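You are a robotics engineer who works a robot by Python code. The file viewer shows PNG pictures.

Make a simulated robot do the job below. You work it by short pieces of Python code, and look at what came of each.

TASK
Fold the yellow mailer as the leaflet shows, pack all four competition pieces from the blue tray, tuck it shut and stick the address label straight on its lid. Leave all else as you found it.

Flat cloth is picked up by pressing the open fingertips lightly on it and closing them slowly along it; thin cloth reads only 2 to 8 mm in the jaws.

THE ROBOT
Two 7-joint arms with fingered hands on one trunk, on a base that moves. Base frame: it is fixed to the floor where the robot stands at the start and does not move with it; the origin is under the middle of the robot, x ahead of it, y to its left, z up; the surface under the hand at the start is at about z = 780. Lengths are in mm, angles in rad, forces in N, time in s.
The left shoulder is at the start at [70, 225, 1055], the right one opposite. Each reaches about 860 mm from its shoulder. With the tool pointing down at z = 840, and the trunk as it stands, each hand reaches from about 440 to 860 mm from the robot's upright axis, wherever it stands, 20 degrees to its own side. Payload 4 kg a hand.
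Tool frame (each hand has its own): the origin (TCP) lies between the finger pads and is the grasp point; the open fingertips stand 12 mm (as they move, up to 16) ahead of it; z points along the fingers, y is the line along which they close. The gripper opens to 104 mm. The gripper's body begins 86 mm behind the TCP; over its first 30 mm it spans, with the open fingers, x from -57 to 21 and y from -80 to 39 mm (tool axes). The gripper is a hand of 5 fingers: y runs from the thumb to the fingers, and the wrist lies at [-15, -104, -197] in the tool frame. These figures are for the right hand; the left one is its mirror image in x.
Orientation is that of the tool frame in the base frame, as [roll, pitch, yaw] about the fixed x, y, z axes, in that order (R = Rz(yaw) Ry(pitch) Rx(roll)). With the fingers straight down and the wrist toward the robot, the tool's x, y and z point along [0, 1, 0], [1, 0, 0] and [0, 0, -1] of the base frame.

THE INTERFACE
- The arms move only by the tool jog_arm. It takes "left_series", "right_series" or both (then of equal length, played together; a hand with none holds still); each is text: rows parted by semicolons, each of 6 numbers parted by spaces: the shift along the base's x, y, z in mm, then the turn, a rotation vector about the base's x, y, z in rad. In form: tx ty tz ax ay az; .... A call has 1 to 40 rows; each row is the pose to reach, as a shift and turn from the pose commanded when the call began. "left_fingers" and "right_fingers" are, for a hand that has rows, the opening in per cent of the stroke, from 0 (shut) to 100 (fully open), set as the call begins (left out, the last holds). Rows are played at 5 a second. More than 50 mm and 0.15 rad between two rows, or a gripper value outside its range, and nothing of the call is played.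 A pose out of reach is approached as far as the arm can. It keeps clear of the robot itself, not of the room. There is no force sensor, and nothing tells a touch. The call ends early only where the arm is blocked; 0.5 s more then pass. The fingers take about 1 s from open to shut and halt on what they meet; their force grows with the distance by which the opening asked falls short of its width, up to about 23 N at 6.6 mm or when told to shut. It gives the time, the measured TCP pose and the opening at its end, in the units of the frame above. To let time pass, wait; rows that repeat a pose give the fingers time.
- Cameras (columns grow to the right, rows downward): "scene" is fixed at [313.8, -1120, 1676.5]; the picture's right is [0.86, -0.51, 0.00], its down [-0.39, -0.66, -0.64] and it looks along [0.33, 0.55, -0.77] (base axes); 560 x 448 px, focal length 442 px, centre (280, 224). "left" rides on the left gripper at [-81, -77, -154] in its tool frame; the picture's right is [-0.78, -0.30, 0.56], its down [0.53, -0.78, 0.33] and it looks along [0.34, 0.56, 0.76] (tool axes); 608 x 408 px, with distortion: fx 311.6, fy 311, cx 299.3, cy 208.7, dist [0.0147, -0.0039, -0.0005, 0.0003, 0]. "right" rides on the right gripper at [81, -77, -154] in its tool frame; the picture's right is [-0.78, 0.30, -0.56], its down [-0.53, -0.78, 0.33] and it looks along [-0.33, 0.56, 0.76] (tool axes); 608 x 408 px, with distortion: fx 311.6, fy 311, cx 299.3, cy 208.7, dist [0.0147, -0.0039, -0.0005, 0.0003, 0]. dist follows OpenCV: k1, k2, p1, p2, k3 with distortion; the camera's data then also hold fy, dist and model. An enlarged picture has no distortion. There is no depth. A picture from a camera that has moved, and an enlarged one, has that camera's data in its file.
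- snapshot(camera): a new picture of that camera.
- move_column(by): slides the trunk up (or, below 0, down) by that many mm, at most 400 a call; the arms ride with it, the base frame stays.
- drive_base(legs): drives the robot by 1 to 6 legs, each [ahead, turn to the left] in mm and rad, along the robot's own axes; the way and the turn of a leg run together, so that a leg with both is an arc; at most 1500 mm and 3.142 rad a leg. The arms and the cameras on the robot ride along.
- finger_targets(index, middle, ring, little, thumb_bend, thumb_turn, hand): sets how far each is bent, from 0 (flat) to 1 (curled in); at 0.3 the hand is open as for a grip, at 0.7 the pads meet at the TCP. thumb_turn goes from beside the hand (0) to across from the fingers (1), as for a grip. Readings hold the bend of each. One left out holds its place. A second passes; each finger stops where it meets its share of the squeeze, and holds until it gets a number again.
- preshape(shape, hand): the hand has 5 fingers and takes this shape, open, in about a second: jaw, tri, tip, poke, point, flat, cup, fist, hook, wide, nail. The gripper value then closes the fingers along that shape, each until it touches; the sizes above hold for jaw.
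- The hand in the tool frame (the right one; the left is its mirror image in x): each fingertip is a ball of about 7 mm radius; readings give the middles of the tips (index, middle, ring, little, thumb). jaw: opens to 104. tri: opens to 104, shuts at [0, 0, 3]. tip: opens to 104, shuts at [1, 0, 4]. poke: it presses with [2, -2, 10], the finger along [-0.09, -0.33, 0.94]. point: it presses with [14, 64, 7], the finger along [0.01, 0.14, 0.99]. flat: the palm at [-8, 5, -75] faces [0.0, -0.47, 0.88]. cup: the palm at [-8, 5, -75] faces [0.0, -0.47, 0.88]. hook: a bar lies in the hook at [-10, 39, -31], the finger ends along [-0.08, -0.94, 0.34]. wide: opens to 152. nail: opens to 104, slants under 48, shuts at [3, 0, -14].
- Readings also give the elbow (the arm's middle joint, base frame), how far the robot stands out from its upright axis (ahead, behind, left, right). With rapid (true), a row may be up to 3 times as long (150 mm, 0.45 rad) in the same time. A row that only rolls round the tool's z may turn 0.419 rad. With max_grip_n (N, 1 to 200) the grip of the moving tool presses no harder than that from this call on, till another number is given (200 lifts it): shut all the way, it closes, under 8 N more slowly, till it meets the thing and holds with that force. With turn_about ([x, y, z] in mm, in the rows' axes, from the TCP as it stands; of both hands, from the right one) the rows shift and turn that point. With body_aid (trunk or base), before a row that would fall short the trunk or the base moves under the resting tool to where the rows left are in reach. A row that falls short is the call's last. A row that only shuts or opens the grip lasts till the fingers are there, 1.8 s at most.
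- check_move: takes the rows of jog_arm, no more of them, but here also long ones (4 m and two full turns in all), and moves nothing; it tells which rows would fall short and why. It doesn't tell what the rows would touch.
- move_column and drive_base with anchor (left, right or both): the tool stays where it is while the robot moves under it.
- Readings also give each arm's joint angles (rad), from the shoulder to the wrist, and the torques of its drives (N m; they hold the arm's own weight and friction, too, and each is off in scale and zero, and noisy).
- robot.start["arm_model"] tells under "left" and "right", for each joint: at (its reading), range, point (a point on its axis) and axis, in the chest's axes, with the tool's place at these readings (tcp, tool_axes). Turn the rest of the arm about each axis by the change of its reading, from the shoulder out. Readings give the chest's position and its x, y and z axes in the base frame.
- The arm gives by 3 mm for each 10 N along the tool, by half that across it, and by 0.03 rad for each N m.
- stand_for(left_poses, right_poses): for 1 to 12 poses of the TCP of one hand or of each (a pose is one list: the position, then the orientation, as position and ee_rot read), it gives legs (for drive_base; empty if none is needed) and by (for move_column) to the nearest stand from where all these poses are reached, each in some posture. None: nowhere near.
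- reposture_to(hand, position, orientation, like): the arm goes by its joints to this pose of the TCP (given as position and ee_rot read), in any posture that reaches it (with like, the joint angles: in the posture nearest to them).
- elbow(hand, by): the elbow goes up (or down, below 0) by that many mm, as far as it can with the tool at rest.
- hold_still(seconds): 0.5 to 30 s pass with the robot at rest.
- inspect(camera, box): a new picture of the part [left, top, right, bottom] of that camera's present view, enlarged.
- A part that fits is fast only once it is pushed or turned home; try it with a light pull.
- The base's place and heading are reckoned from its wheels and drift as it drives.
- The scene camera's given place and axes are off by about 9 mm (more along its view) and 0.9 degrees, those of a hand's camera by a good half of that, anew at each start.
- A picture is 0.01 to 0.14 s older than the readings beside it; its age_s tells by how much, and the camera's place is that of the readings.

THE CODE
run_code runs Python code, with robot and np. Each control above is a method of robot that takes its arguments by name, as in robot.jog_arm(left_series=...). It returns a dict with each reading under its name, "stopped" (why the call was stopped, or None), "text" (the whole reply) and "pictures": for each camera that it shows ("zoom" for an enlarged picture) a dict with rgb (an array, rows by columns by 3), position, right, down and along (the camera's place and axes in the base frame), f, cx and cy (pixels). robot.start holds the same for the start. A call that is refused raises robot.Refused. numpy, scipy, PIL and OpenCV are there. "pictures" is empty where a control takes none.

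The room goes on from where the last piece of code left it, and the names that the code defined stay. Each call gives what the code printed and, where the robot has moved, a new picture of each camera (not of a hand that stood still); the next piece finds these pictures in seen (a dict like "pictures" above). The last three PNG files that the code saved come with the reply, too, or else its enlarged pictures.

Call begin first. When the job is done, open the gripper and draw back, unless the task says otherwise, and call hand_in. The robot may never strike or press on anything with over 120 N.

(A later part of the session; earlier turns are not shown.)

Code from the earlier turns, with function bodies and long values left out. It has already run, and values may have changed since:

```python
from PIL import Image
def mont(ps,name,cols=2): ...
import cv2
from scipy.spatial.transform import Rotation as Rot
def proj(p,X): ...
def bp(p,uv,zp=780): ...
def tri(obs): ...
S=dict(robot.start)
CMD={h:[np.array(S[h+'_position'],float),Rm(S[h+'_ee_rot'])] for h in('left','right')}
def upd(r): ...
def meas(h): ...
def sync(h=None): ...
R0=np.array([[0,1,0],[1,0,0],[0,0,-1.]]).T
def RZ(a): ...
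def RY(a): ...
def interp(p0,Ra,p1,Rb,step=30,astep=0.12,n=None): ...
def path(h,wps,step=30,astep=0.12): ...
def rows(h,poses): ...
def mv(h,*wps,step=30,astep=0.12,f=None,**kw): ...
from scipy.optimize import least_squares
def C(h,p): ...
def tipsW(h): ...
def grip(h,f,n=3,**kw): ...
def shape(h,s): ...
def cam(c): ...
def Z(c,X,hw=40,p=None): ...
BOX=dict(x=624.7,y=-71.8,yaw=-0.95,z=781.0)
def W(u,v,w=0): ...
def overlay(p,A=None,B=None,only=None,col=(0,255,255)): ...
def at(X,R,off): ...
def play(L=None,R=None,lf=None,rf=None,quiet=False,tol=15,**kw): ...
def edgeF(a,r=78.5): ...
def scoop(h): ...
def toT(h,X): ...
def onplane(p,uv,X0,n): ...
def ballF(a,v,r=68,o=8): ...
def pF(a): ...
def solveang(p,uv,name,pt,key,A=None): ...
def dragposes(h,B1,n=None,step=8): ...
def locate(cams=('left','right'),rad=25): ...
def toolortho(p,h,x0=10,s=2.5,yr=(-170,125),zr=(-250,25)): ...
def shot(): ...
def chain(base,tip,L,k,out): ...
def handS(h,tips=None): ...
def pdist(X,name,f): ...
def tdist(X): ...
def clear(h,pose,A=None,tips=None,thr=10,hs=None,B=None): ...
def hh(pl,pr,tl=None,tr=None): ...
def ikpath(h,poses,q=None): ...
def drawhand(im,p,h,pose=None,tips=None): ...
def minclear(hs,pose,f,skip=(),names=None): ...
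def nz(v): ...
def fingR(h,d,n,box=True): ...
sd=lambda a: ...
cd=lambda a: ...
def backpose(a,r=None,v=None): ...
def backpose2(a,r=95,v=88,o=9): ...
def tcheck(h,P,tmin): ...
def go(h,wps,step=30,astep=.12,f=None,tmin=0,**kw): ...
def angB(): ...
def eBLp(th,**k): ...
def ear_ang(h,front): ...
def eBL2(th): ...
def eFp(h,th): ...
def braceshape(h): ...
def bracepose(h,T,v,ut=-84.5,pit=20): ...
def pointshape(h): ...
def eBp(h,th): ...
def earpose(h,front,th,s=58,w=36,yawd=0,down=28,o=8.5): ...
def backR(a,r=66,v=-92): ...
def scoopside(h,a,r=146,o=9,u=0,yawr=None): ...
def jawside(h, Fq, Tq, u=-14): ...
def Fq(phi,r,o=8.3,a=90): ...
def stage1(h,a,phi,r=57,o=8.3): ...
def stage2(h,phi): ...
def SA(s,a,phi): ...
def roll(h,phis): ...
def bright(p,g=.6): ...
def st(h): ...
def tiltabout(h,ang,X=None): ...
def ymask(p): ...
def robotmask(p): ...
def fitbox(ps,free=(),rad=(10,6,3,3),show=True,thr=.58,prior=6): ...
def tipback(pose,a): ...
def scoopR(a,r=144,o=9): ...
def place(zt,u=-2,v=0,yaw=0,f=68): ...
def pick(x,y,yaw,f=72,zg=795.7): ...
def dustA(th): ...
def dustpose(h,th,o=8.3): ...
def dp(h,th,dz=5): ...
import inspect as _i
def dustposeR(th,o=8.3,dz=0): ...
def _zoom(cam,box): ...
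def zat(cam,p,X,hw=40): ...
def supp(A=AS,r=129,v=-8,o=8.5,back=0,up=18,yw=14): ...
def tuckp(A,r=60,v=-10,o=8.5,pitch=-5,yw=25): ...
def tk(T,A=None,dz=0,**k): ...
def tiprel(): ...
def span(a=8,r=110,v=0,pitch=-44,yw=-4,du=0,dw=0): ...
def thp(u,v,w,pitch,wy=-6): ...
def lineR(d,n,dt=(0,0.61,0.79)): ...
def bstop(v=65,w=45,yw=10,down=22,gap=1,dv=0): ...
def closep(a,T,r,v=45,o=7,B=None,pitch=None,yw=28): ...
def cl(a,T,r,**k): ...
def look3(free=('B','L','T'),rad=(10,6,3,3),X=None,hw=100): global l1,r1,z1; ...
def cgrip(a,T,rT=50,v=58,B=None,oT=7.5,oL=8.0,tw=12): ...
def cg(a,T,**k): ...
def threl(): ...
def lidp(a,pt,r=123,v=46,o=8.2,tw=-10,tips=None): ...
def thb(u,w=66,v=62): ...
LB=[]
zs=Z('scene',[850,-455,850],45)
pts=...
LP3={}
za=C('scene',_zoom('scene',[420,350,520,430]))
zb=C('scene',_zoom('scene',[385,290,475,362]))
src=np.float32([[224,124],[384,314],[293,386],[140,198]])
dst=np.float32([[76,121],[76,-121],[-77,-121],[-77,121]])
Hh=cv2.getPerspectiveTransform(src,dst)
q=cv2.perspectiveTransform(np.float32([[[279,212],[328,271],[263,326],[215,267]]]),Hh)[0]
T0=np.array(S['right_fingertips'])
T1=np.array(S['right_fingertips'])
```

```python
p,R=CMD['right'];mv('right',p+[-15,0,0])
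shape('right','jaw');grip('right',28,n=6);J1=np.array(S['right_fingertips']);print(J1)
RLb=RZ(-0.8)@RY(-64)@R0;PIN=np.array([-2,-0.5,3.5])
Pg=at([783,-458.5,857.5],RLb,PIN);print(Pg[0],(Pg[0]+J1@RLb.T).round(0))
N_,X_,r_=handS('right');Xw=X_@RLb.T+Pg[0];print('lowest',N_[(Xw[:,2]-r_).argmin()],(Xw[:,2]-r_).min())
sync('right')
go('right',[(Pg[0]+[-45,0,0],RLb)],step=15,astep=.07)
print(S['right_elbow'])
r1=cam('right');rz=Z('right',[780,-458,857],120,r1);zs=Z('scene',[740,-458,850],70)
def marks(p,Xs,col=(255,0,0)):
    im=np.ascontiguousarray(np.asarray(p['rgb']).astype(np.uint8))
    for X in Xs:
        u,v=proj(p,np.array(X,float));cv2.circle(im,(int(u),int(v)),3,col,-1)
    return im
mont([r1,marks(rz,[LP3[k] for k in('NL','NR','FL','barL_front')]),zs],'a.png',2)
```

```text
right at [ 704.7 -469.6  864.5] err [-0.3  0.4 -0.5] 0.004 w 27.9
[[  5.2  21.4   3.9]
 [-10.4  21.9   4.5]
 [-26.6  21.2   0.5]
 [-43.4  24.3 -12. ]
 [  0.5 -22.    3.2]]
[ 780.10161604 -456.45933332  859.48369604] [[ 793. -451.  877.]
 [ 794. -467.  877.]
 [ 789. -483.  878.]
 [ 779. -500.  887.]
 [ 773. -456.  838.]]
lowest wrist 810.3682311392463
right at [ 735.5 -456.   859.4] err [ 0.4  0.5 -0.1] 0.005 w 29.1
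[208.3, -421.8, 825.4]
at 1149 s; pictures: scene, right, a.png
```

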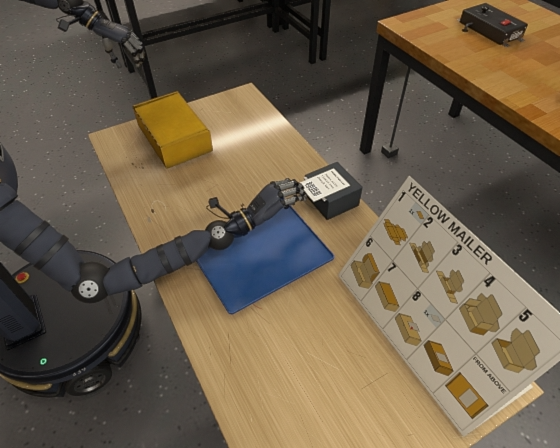

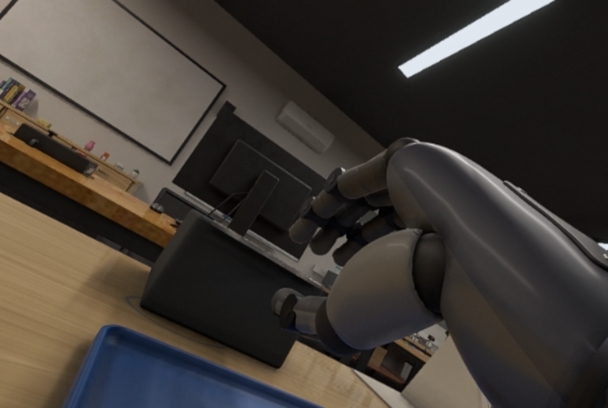

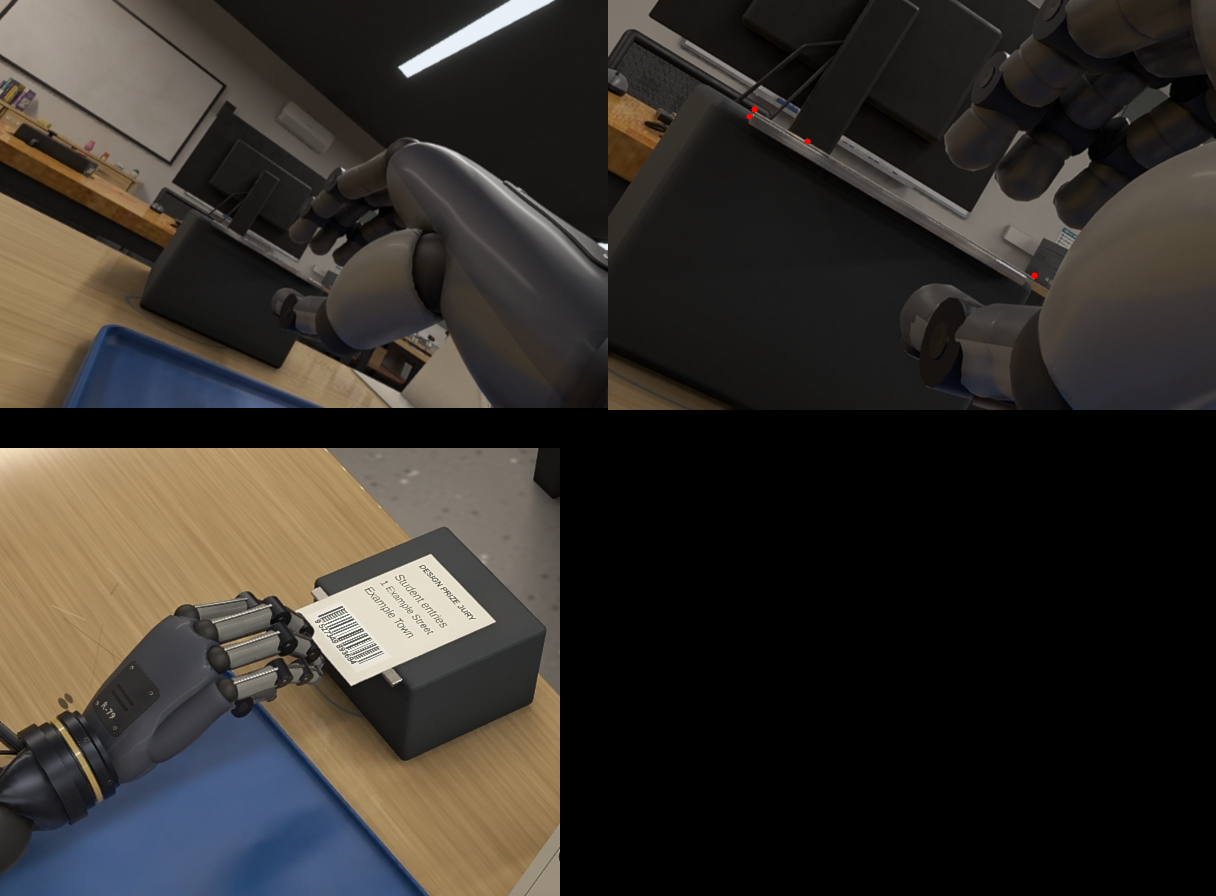

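```python
r_=upd(robot.elbow(hand='right',by=70));print(S['right_elbow'],meas('right')[0]-CMD['right'][0])
mv('right',(Pg[0]+[-15,0,-0.5],RLb),(Pg[0]+[0,0,-0.5],RLb),step=6)
print(S['right_elbow'],tipsW('right').round(1))
r1=cam('right');rz=Z('right',[780,-458,857],110,r1);zs=Z('scene',[790,-458,850],40)
mont([marks(rz,[LP3[k] for k in('NL','NR','FL','barL_front')]),zs],'a.png',2)
```

```text
[203.9, -479.5, 887.8] [0.39838396 0.25933332 0.01630396]
right at [ 781.6 -456.3  858.4] err [ 1.5  0.2 -0.6] 0.003 w 29.1
[251.6, -458.2, 902.7] [[ 794.5 -451.2  875.9]
 [ 795.1 -466.8  876.1]
 [ 791.1 -483.   877.3]
 [ 781.  -499.7  885.5]
 [ 774.8 -455.7  837.2]]
at 1154 s; pictures: scene, right, a.png
```

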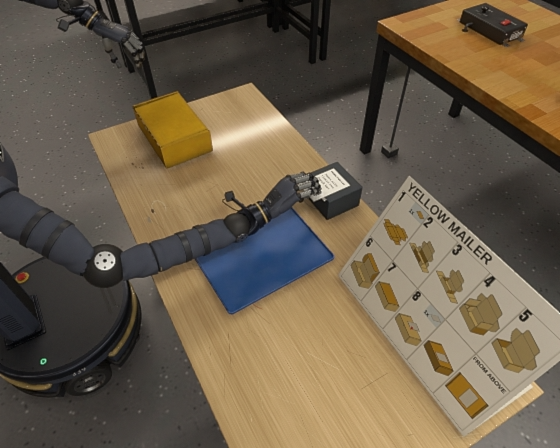

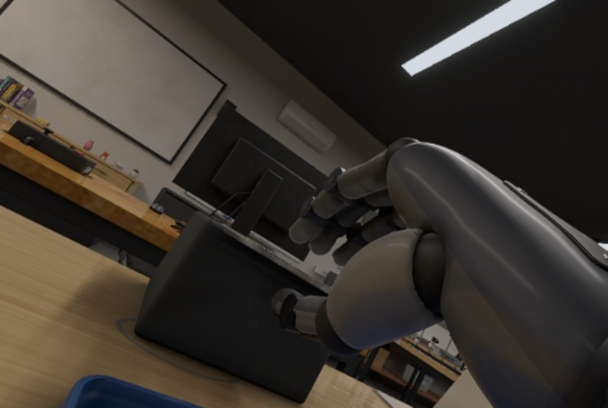

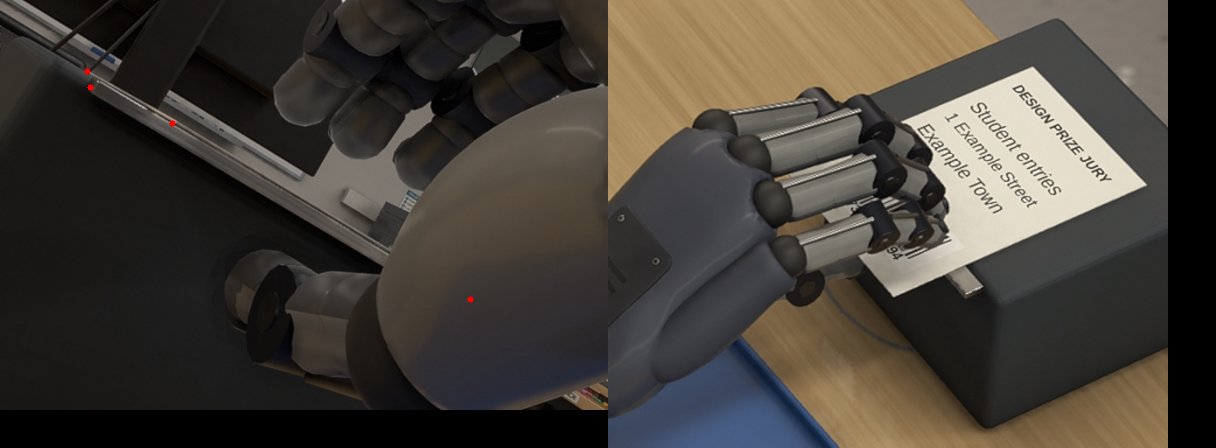

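```python
grip('right',0,n=12,max_grip_n=7);upd(robot.hold_still(seconds=1))
print(S['right_width'],np.array(S['right_fingertips']),tipsW('right').round(1))
r1=cam('right');rz=Z('right',[780,-458,857],110,r1);zs=Z('scene',[810,-458,850],40)
mont([marks(rz,[LP3[k] for k in('NL','NR','FL','barL_front')]),zs],'a.png',2)
```

```text
0.3 [[  6.6   3.4   3.3]
 [-10.3   4.5   3.9]
 [-28.6   2.4   1.3]
 [-43.    1.9 -12.3]
 [  0.4 -10.1   3.2]] [[ 785.2 -449.5  861.1]
 [ 786.1 -466.4  861.9]
 [ 782.7 -484.7  861.2]
 [ 770.2 -499.   866.7]
 [ 779.2 -455.7  849. ]]
at 1158 s; pictures: scene, right, a.png
```

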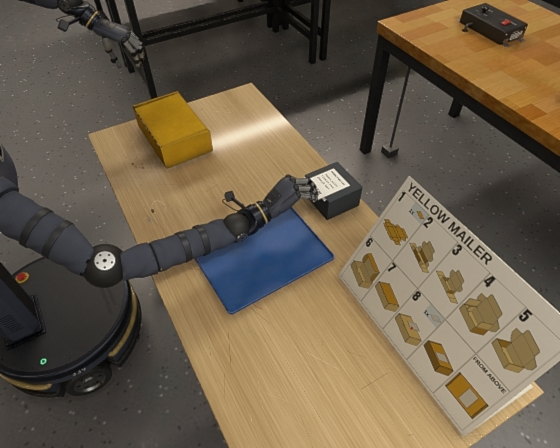

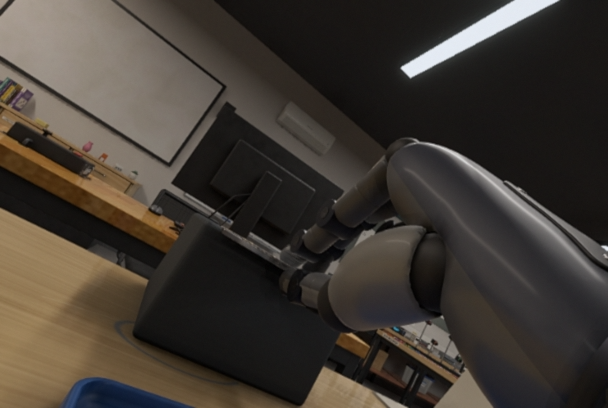

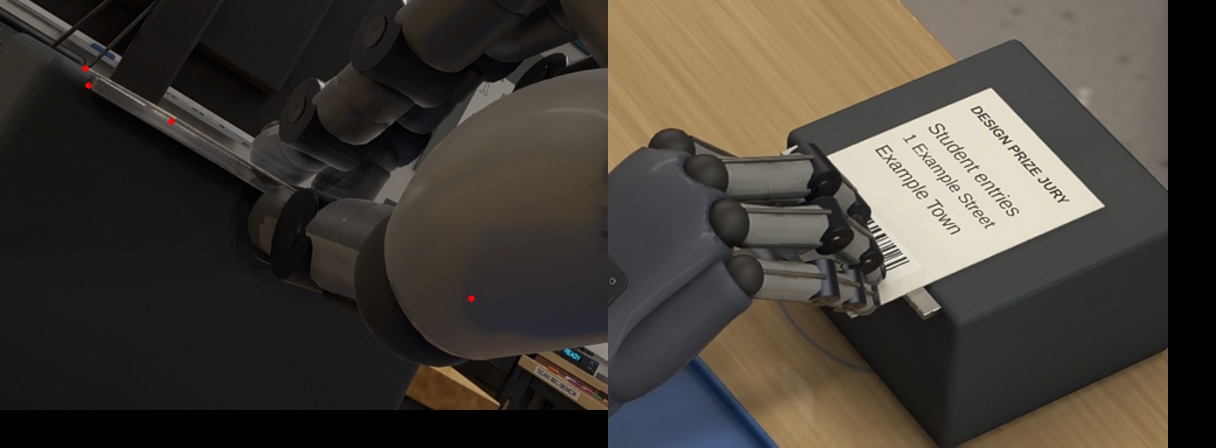

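```python
p,R=CMD['right'];mv('right',p+[-1,0,2],p+[-10,0,5],p+[-20,0,9],step=2)
print(S['right_width'],np.array(S['right_fingertips']))
r1=cam('right');rz=Z('right',[780,-458,857],130,r1);zs=Z('scene',[810,-458,850],40)
mont([marks(rz,[LP3[k] for k in('NL','NR','FL','barL_front')]),marks(zs,[LP3[k] for k in('NL','NR','FL','FR','barR_front')])],'a.png',2)
```

```text
right at [ 761.1 -455.7  866.8] err [ 1.   0.8 -1.2] 0.004 w 0.3
0.3 [[  6.6   3.4   3.3]
 [ -9.9   4.3   3.2]
 [-28.1   0.6  -0.2]
 [-43.    1.9 -12.3]
 [  0.1  -8.6   3.2]]
at 1161 s; pictures: scene, right, a.png
```

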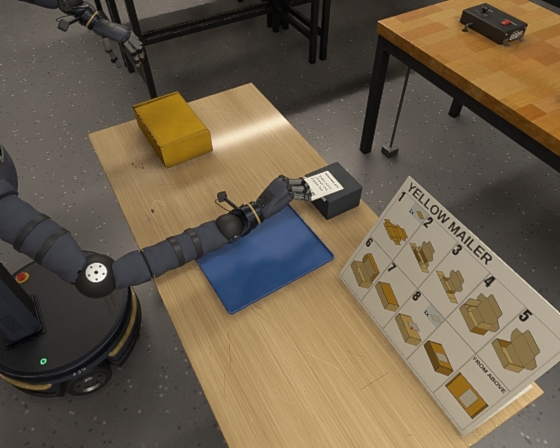

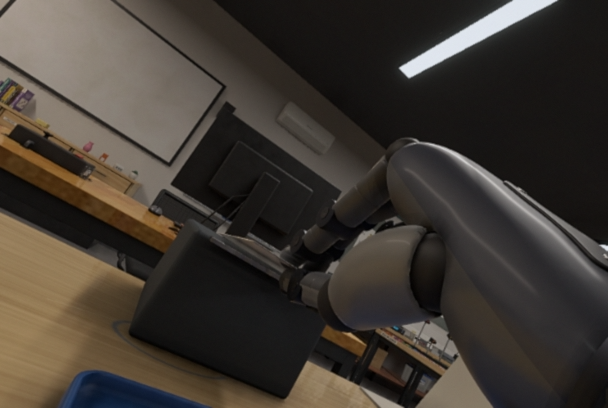

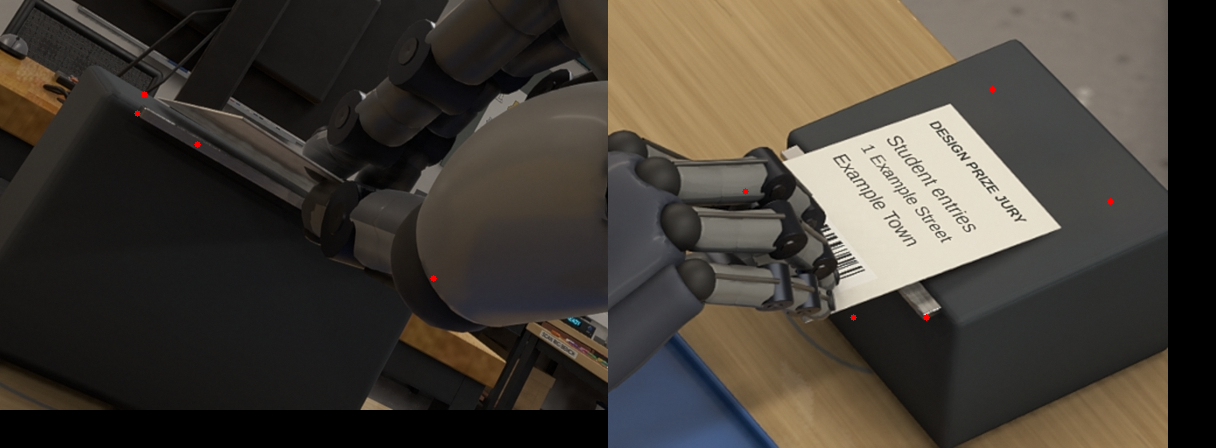

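```python
p,R=CMD['right'];mv('right',p+[-10,0,15],p+[-25,0,45],p+[-50,10,80],step=5)
print(S['right_width'],np.array(S['right_fingertips']))
r1=cam('right');zs=Z('scene',CMD['right'][0]+[40,0,0],45)
mont([bright(r1),zs],'a.png',2)
```

```text
right at [ 710.2 -446.7  946. ] err [ 0.1 -0.2 -2. ] 0.003 w 0.3
0.3 [[  6.1   4.5   3.9]
 [ -9.7   3.6   3.3]
 [-27.5   1.    0.4]
 [-43.    1.9 -12.3]
 [  0.9  -6.9   2.8]]
at 1165 s; pictures: scene, right, a.png
```

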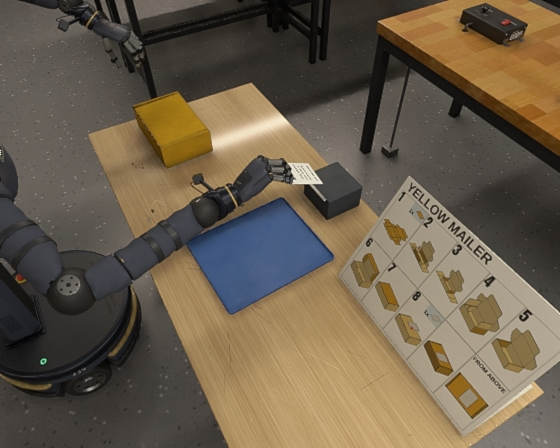

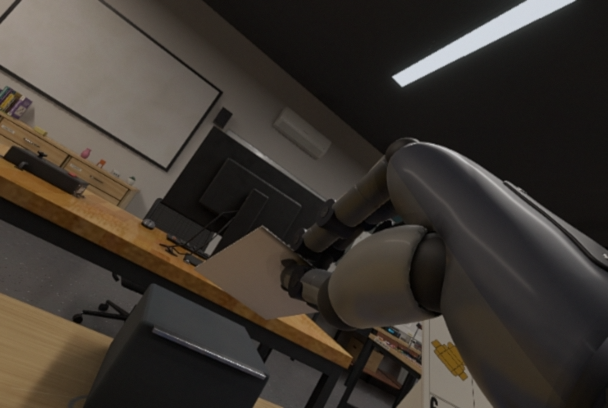

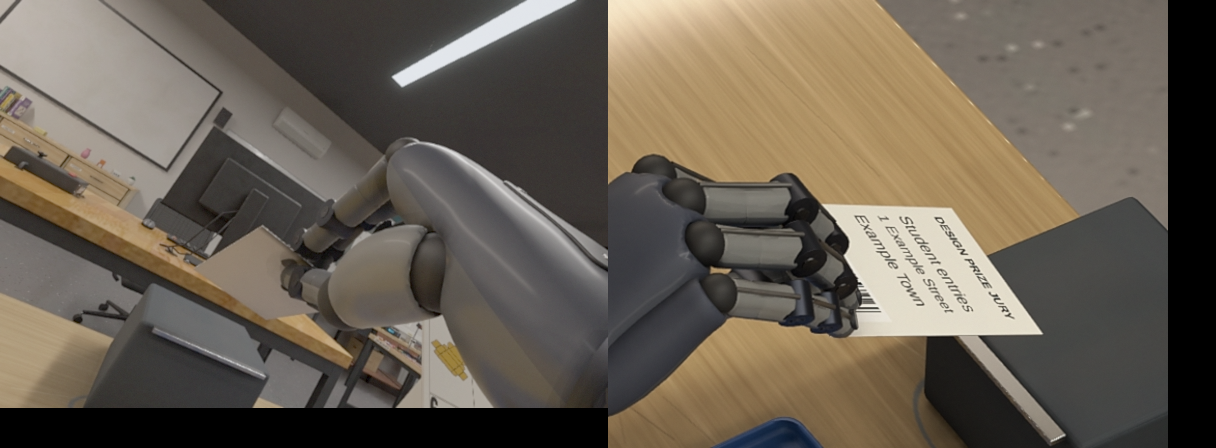

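```python
rz=C('right',_zoom('right',[180,205,360,326]))
Image.fromarray(np.asarray(bright(rz)).astype(np.uint8)).resize((1216,816),Image.BICUBIC).save('a.png')
```

```text
at 1165 s; pictures: a.png
```

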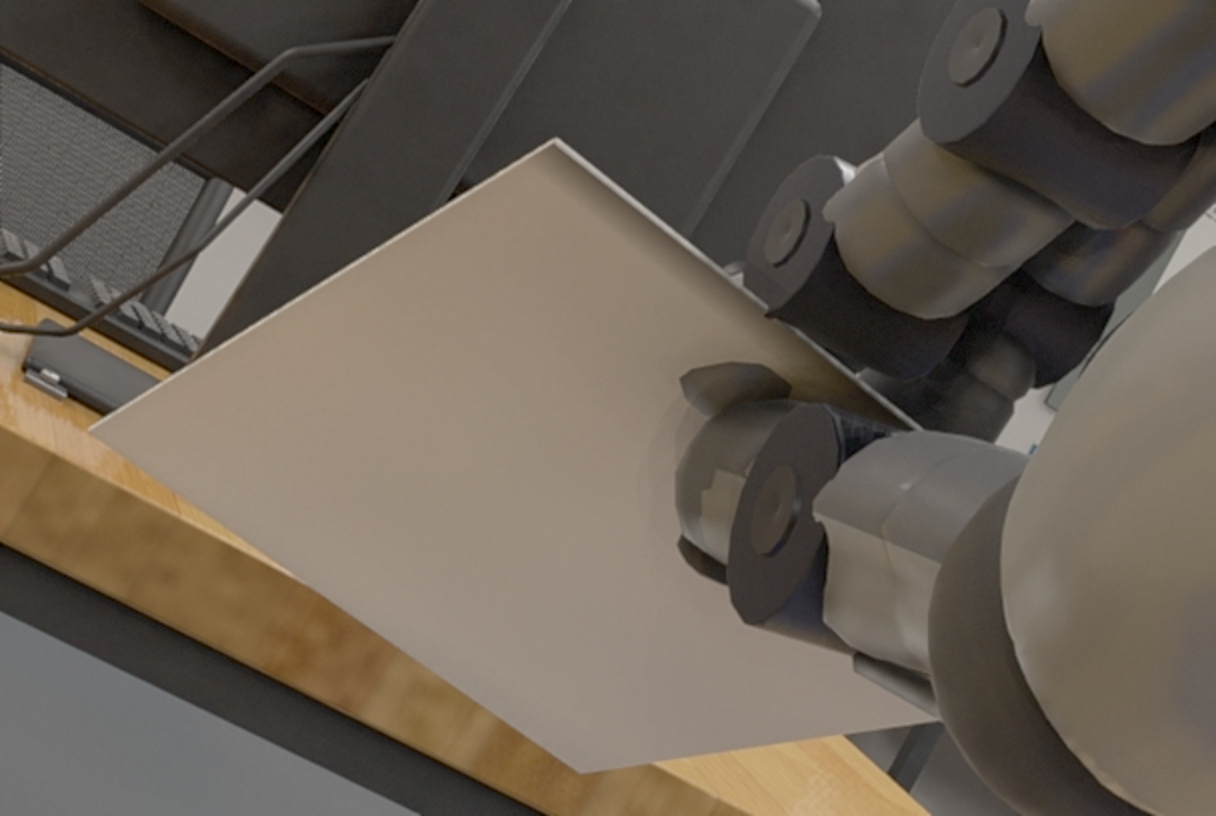

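```python
LW,LL=75.5,114.0
LC={'NL':(-LL/2,LW/2,0),'NR':(-LL/2,-LW/2,0),'FL':(LL/2,LW/2,0),'FR':(LL/2,-LW/2,0)}
def fitlab(corn,edge=(),x0=None):
    def pose(x): return x[:3],Rot.from_rotvec(x[3:]).as_matrix()
    def res(x):
        c,R=pose(x);o=[]
        for p,k,uv in corn:
            X=c+R@LC[k];o+=list((proj(p,X)-uv)*((X-p['position'])@p['along'])/p['f']*(0.5 if p['position'][2]>1500 else 1))
        for p,k1,k2,uv in edge:
            a,b=proj(p,c+R@LC[k1]),proj(p,c+R@LC[k2]);t=nz(b-a);o.append((t[0]*(uv[1]-a[1])-t[1]*(uv[0]-a[0]))*((c-p['position'])@p['along'])/p['f']*(0.5 if p['position'][2]>1500 else 1))
        return np.array(o)
    s=least_squares(res,x0);c,R=pose(s.x);print('centre',c.round(1),'ypr',Rot.from_matrix(R).as_euler('ZYX',degrees=True).round(1),'res',s.fun.round(1));return c,R
c_,R_=fitlab([(rz,'NL',(277.5,69.5)),(rz,'FL',(44,215)),(rz,'FR',(291,386)),(zs,'FL',(343,208)),(zs,'FR',(434,334))],[(rz,'NL','NR',(459,213)),(rz,'NR','FR',(468,360)),(zs,'NL','FL',(225,205)),(zs,'NR','FR',(250,336))],np.r_[745,-450,920,0,.5,0])
p,R=meas('right');LT=(R.T@(c_-p),R.T@R_);print(LT[0].round(1),LT[1].round(2))
print('tips in label frame',((tipsW('right')-c_)@R_).round(1))
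```

```text
centre [ 749.6 -447.6  925.8] ypr [-0.2 26.9  7.1] res [ 0.1  0.   0.1 -0.  -0.1 -0.1 -0.   0.2 -0.1  0.2 -0.1 -0.1  0.1  0.1]
[-0.4 -0.8 44.3] [[ 0.01  0.99 -0.12]
 [-0.02  0.12  0.99]
 [ 1.   -0.    0.02]]
tips in label frame [[-40.4   7.3   3.9]
 [-41.1  -8.5   4.8]
 [-44.1 -26.4   4.3]
 [-56.9 -41.6   6.9]
 [-41.4   0.8  -6.9]]
at 1165 s; pictures: none, as the robot has not moved
```

```python
ZL=859.3
def labpose(slope,h=0,v=-18,u=0.5,dyaw=0,LT_=None):
    c0,R0_=LT_ or LT
    Rl=RZ(BOX['yaw']+dyaw)@RY(slope);far=W(u+LL/2,v,0);far[2]=ZL+h+0.3
    c=far-Rl@[LL/2,0,0];R=Rl@R0_.T;return (c-R@c0,R)
for s in(25,20,17):
    P=labpose(s);print(s,P[0].round(0),(P[0]+P[1]@[-15,-104,-197]).round(0),clear('right',P,thr=25))
p,R=CMD['right']
wr=[p+[-70,60,20],(np.array([560,-170,965.]),labpose(24)[1]),labpose(22,45)]
PR=path('right',wr+[labpose(17,10),labpose(17,-12)],step=30);print(len(PR))
print(robot.check_move(right_series=rows('right',PR))['text'])
shape('left','poke');upd(robot.hold_still(seconds=2));PKL=np.array(S['left_fingertips']);print(PKL)
```

```text
25 [546.   7. 902.] [325. -21. 890.] 
20 [542.   7. 894.] [323. -21. 863.] thumb2/F:16.4 thumb2/L:17.2 thumb3/L:17.7 thumb2/T:18.4 thumb3/T:21.4 thumb3/F:21.7 thumb1/F:23.8
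17 [541.   7. 889.] [323. -21. 846.] thumb2/F:9.4 thumb2/L:11.2 thumb2/T:11.6 thumb3/L:11.7 thumb3/T:15.5 thumb3/F:16.3 thumb1/F:18.4 thumb1/L:23.1 thumb1/T:23.1
21
every row is in reach
right fingertips at the last pose, as now bent (base frame): [[545.0, 14.0, 879.0], [545.0, -2.0, 880.0], [542.0, -19.0, 881.0], [531.0, -35.0, 887.0], [542.0, 7.0, 869.0]]
[[ -2.3   1.    3.1]
 [  9.1  -3.9 -46.6]
 [ 25.6  -7.1 -55. ]
 [ 37.8  -8.5 -61.8]
 [ -5.9  -3.5 -40.9]]
at 1169 s; pictures: scene, left
```

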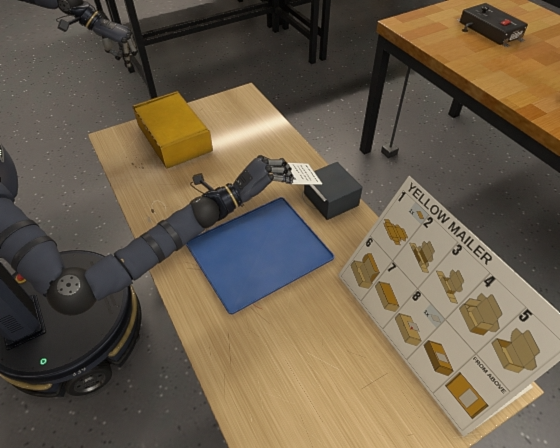

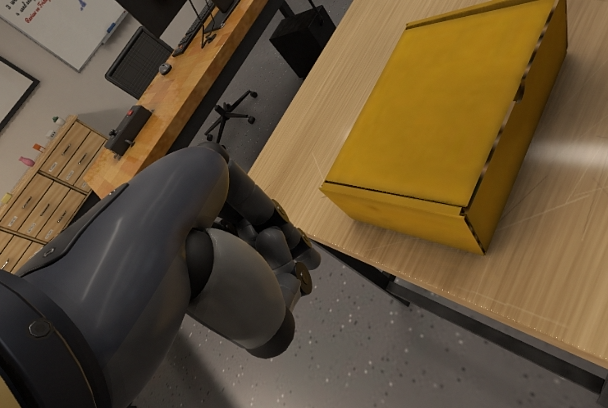

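```python
go('right',wr,step=20,astep=.05);mv('right',labpose(20,20),step=6,astep=.03)
RLp=RZ(-65)@RY(-20)@R0
def lp(u,v,z_): 
    X=W(u,v,0);X[2]=z_;return at(X,RLp,PKL[0])
Pw=lp(60,60,940);print(hh(Pw,CMD['right']),hh(lp(45,-18,868),labpose(20)))
go('left',[Pw])
print(S['right_width'],np.array(S['right_fingertips']))
l1=cam('left');r1=cam('right');zs=Z('scene',W(0,-10,80),55)
def lov(p,c,R,col=(255,0,0),im=None):
    im=np.ascontiguousarray(np.asarray(p['rgb']).astype(np.uint8)) if im is None else im
    X=np.array([c+R@LC[k] for k in('NL','FL','FR','NR')]);X=np.vstack([np.linspace(a,b,8) for a,b in zip(X,np.roll(X,-1,0))])
    cv2.polylines(im,[(proj(p,X)*16).astype(np.int32)],True,col,1,cv2.LINE_AA,4);return im
p,R=meas('right');c_,R_=p+R@LT[0],R@LT[1]
rz=C('right',_zoom('right',[180,205,360,326]))
mont([lov(q,c_,R_,im=overlay(q,only=['L','sL','sR'])) for q in(l1,r1,zs,rz)],'a.png',2)
```

```text
right at [545.    8.6 941.1] err [ 1.2  1.5 -1.5] 0.007 w 0.3
right at [541.9   8.  913.6] err [-0.6  0.9 -0.7] 0.011 w 0.3
index3/index3:105 thumb2/index3:40
left at [641.2  86.6 942.2] err [ 0.4 -1.2 -0.4] 0.003 w 0.1
0.3 [[  6.5   4.2   3.6]
 [-11.1   2.3   3.9]
 [-26.1   1.1   0.8]
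 [-43.    1.9 -12.3]
 [  1.2  -8.    3.1]]
at 1179 s; pictures: scene, right, left, a.png
```

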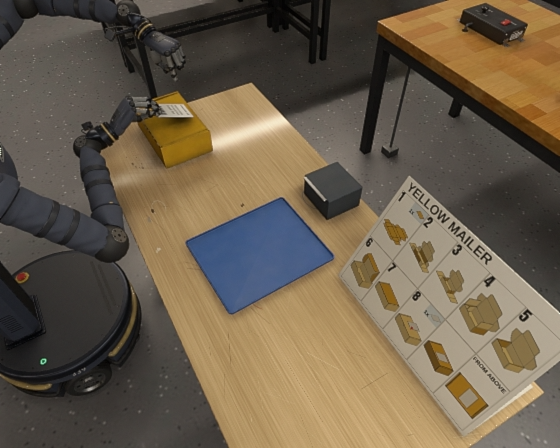

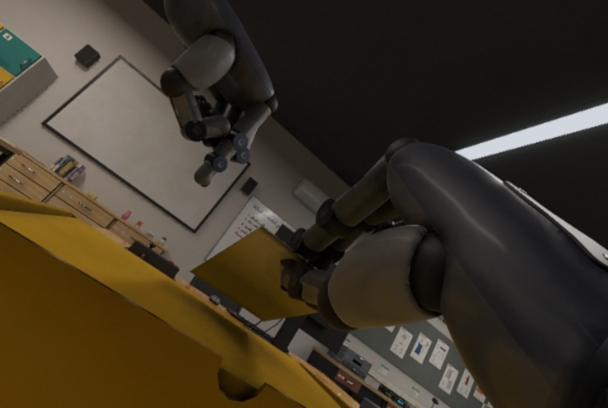

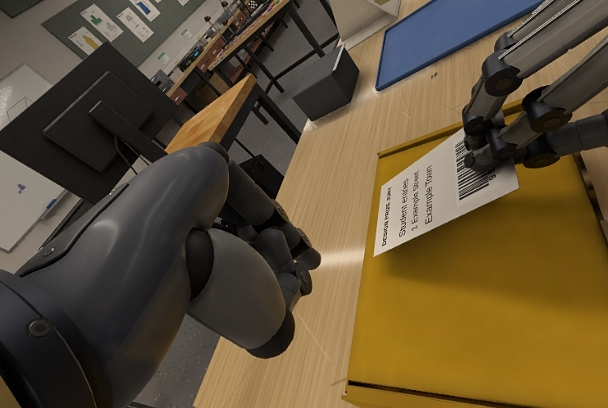

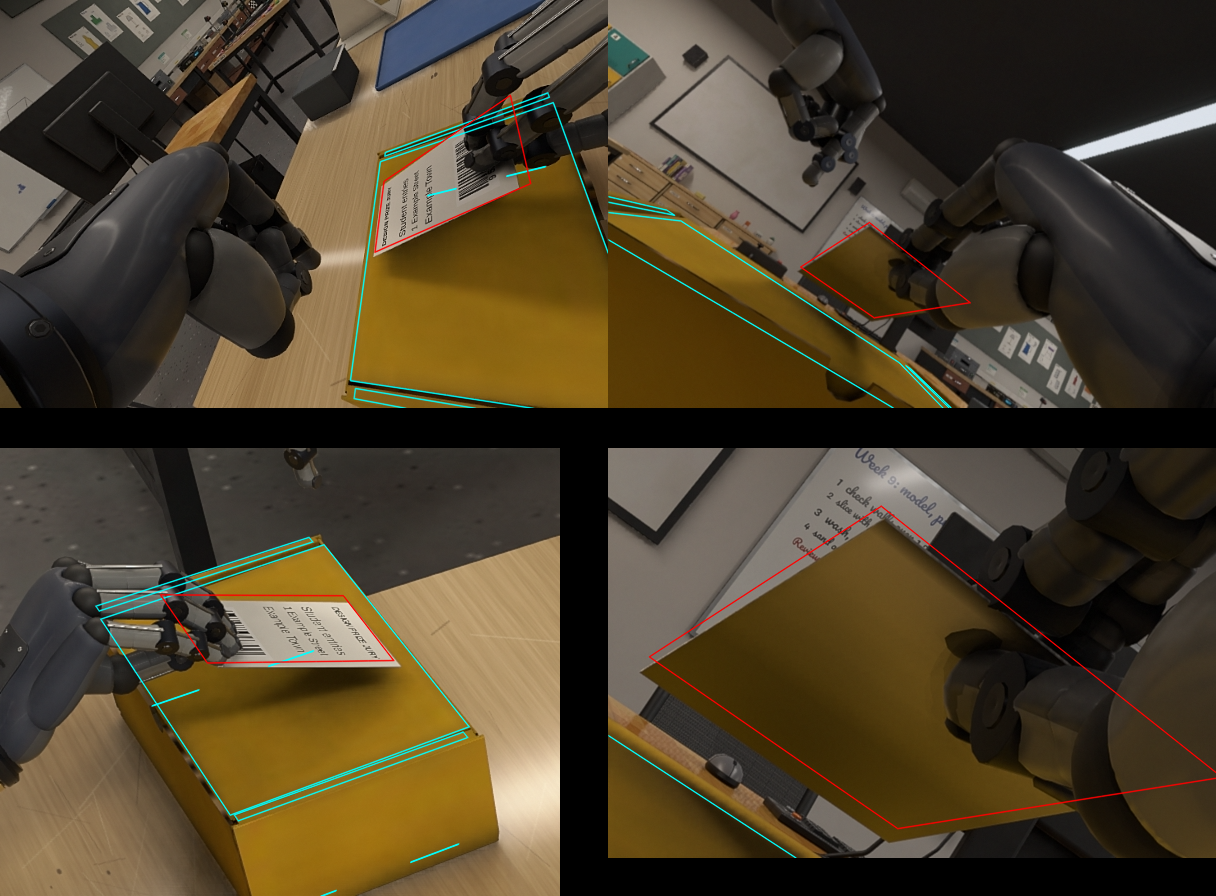

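```python
c_,R_=fitlab([(rz,'NL',(278,73)),(rz,'FL',(33,224)),(rz,'FR',(280,394)),(l1,'FL',(374,257)),(l1,'FR',(382,186)),(l1,'NL',(519,188)),(zs,'FL',(350,153)),(zs,'FR',(401,219))],[],np.r_[c_,Rot.from_matrix(R_).as_rotvec()])
p,R=meas('right');LT=(R.T@(c_-p),R.T@R_);print(LT[0].round(1),((tipsW('right')-c_)@R_).round(1))
for q,uvs in((l1,[(378,152),(343,399),(520,100)]),(zs,[(320,87),(486,287),(236,379)])):
    print([np.round(bp(q,uv,860),1).tolist() for uv in uvs])
print(BOX)
```

```text
centre [587.3   6.9 895.4] ypr [ 1.  22.   0.3] res [-1.6 -0.1 -1.2  0.3 -1.4  0.  -0.2 -1.7  0.1 -1.   0.2 -1.6 -0.1 -0.1
  0.1 -0.6]
[-1.3 -2.4 49.4] [[-45.9   9.2   3.5]
 [-45.9  -8.5   3.7]
 [-49.3 -23.5   4.1]
 [-62.7 -39.9   6.3]
 [-46.    2.5  -8. ]]
[[660.3, -97.9, 860.0], [658.0, 146.4, 860.0], [527.8, -97.8, 860.0]]
[[657.0, 142.1, 860.0], [661.8, -98.9, 860.0], [506.7, -100.8, 860.0]]
{'x': 580.023941193539, 'y': 24.62303076935479, 'yaw': 0.3960052872291286, 'z': 781.0}
at 1179 s; pictures: none, as the robot has not moved
```

```python
BOX.update(x=582,y=22.8,yaw=0.6)
def corr(P): 
    p,R=meas('right');cp,cR=CMD['right'];return (P[0]+(cp-p),cR@R.T@P[1])
P=corr(labpose(20,0))
play(R=path('right',[(P[0]+[0,0,6],P[1])],step=5,astep=.03)+interp(P[0]+[0,0,6],P[1],P[0]+[-2,0,-8],P[1],2.5,.03),L=None)
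mv('left',lp(50,0,900),lp(46,-18,880),step=20)
l1=cam('left');r1=cam('right');zs=Z('scene',W(0,-10,80),55)
ct=W(0.5,-18,0);ct[2]=859
print(S['right_width'],tipsW('right').round(1),tipsW('left')[0].round(1))
mont([lov(q,ct,RZ(BOX['yaw'])) for q in(l1,r1,zs)],'a.png',2)
```

```text
right at [540.5   7.2 885.7] err [ 1.8  1.9 -2.6] 0.007 w 0.3
left at [631.4   6.  882.6] err [ 2.  -2.1  0. ] 0.003 w 0.1
0.3 [[544.   13.2 889.6]
 [543.7  -3.8 891.4]
 [540.3 -20.1 891.6]
 [530.  -36.3 897.9]
 [540.2   6.4 878.8]] [630.2   3.2 880. ]
at 1182 s; pictures: scene, right, left, a.png
```

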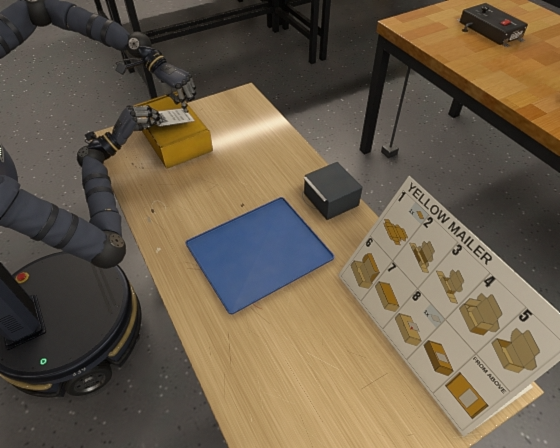

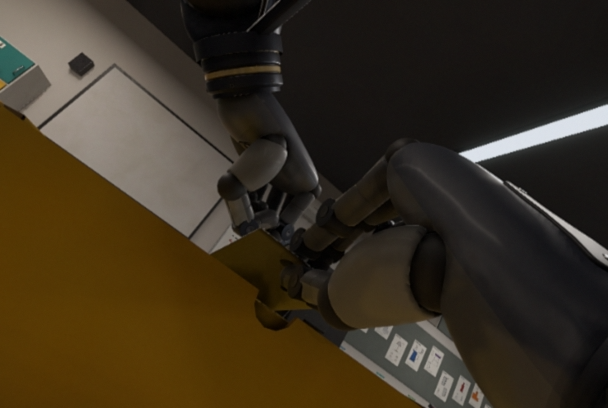

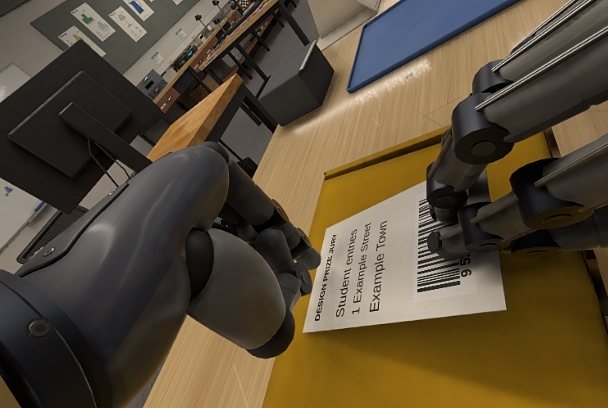

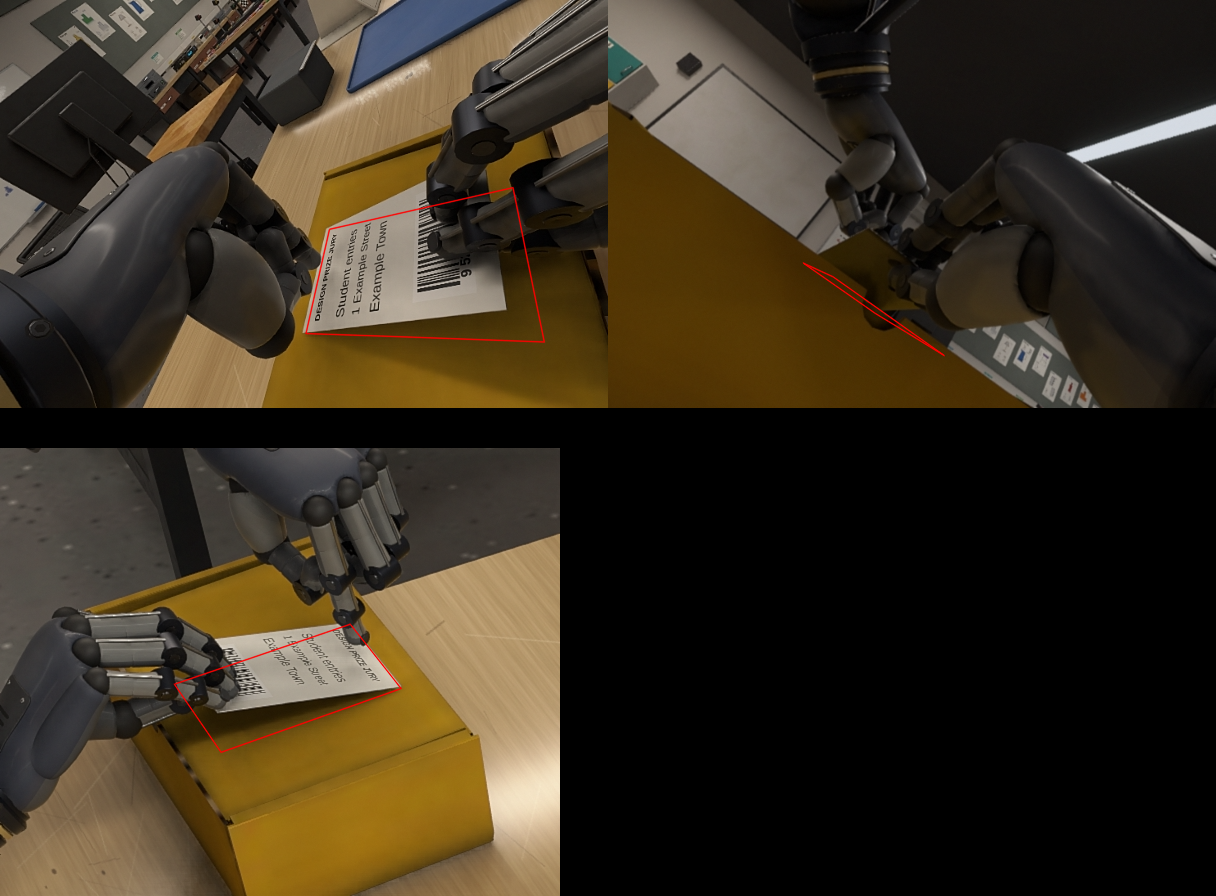

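```python
p,R=CMD['right'];mv('right',p+[-0.7,0,-3.5],step=2)
mv('left',lp(45,-16,870),lp(45,-16,865),step=2.5,tol=12)
print(tipsW('left')[0].round(1),S['left_fingertips'][0])
la=cam('left')
grip('right',12,n=5)
print(S['right_width'],tipsW('right').round(1),tipsW('left')[0].round(1))
l1=cam('left');r1=cam('right');zs=Z('scene',W(0,-10,80),55)
mont([lov(q,ct,RZ(BOX['yaw'])) for q in(la,l1,r1,zs)],'a.png',2)
```

```text
right at [537.8   5.  883.5] err [-0.2 -0.3 -1.3] 0.006 w 0.3
left at [630.3   9.5 872.2] err [ 1.9 -0.6  4.6] 0.006 w 0.1
[629.1   6.7 869.6] [-2.3, 1.0, 3.1]
12.6 [[544.9  15.3 898.5]
 [544.1  -2.8 900.4]
 [543.4 -17.3 903.7]
 [531.6 -33.1 911.4]
 [535.8   5.6 869.5]] [627.4   6.9 868.9]
at 1187 s; pictures: scene, right, left, a.png
```

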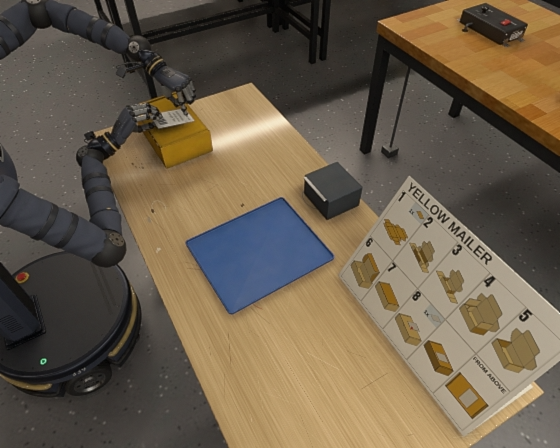

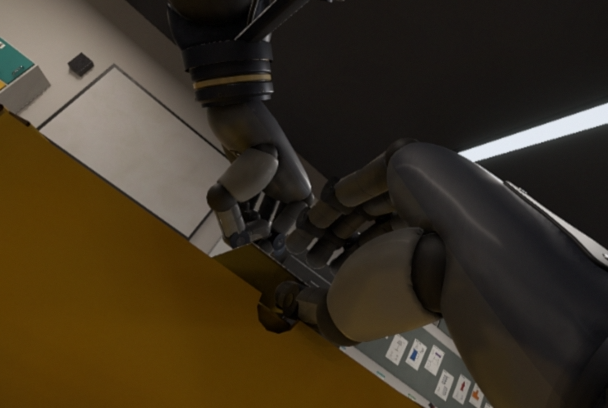

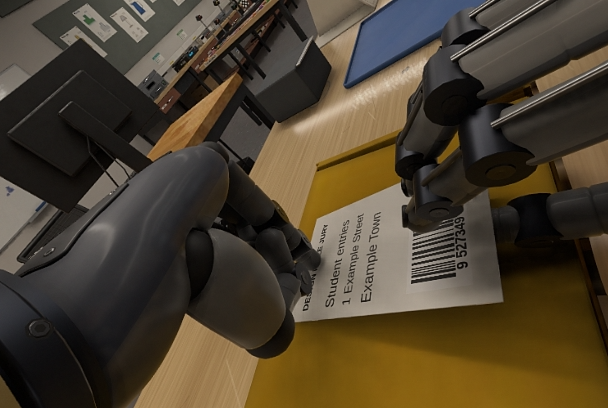

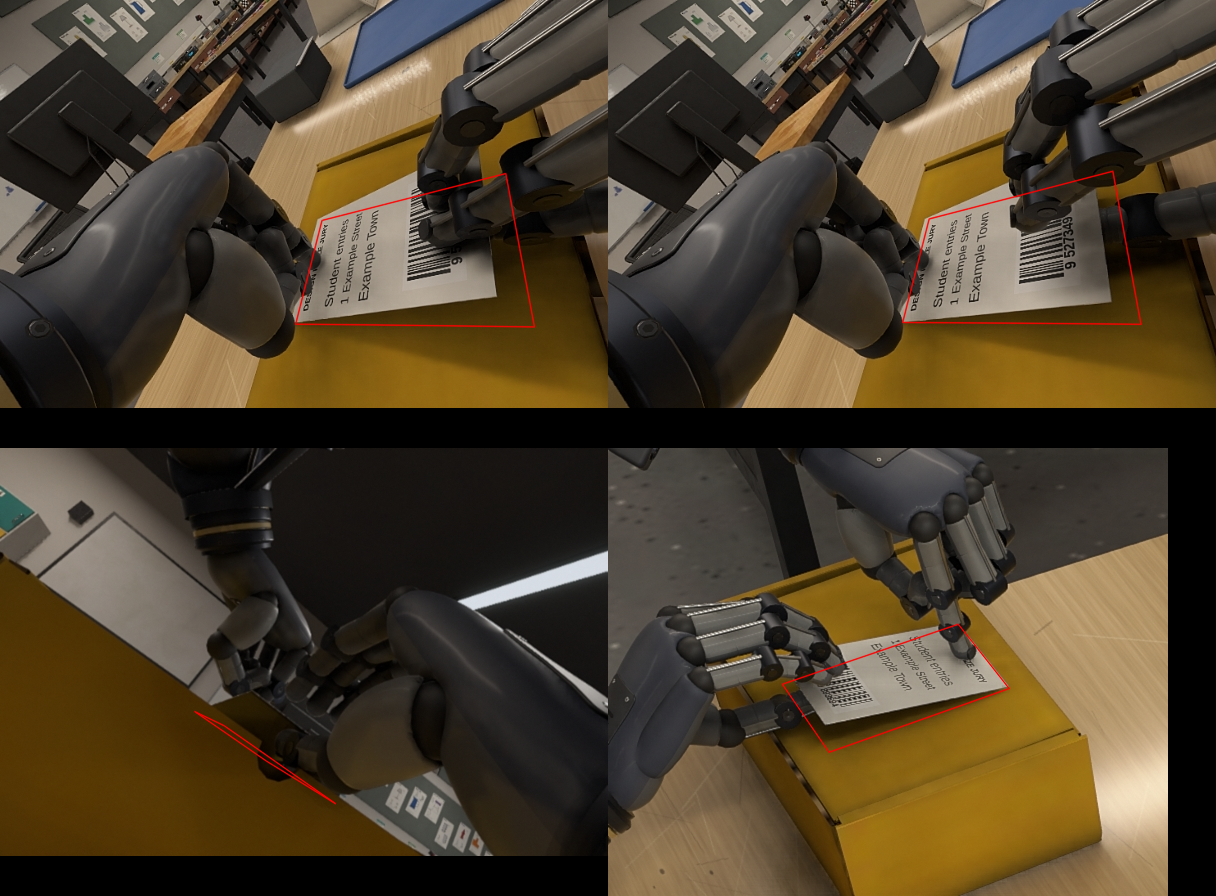

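```python
p,R=CMD['right'];mv('right',p+[-10,0,0.5],p+[-28,0,1],step=2);mv('right',p+[-45,-5,25],step=10)
print(tipsW('left')[0].round(1))
l1=cam('left');r1=cam('right');zs=Z('scene',W(0,-10,80),55)
mont([lov(q,ct,RZ(BOX['yaw'])) for q in(l1,r1,zs)],'a.png',2)
```

```text
right at [509.    5.8 886.4] err [-1.   0.5  0.6] 0.008 w 15.0
right at [4.924e+02 9.000e-01 9.083e+02] err [-0.6  0.6 -1.5] 0.006 w 13.5
[627.8   7.1 865.7]
at 1192 s; pictures: scene, right, a.png
```

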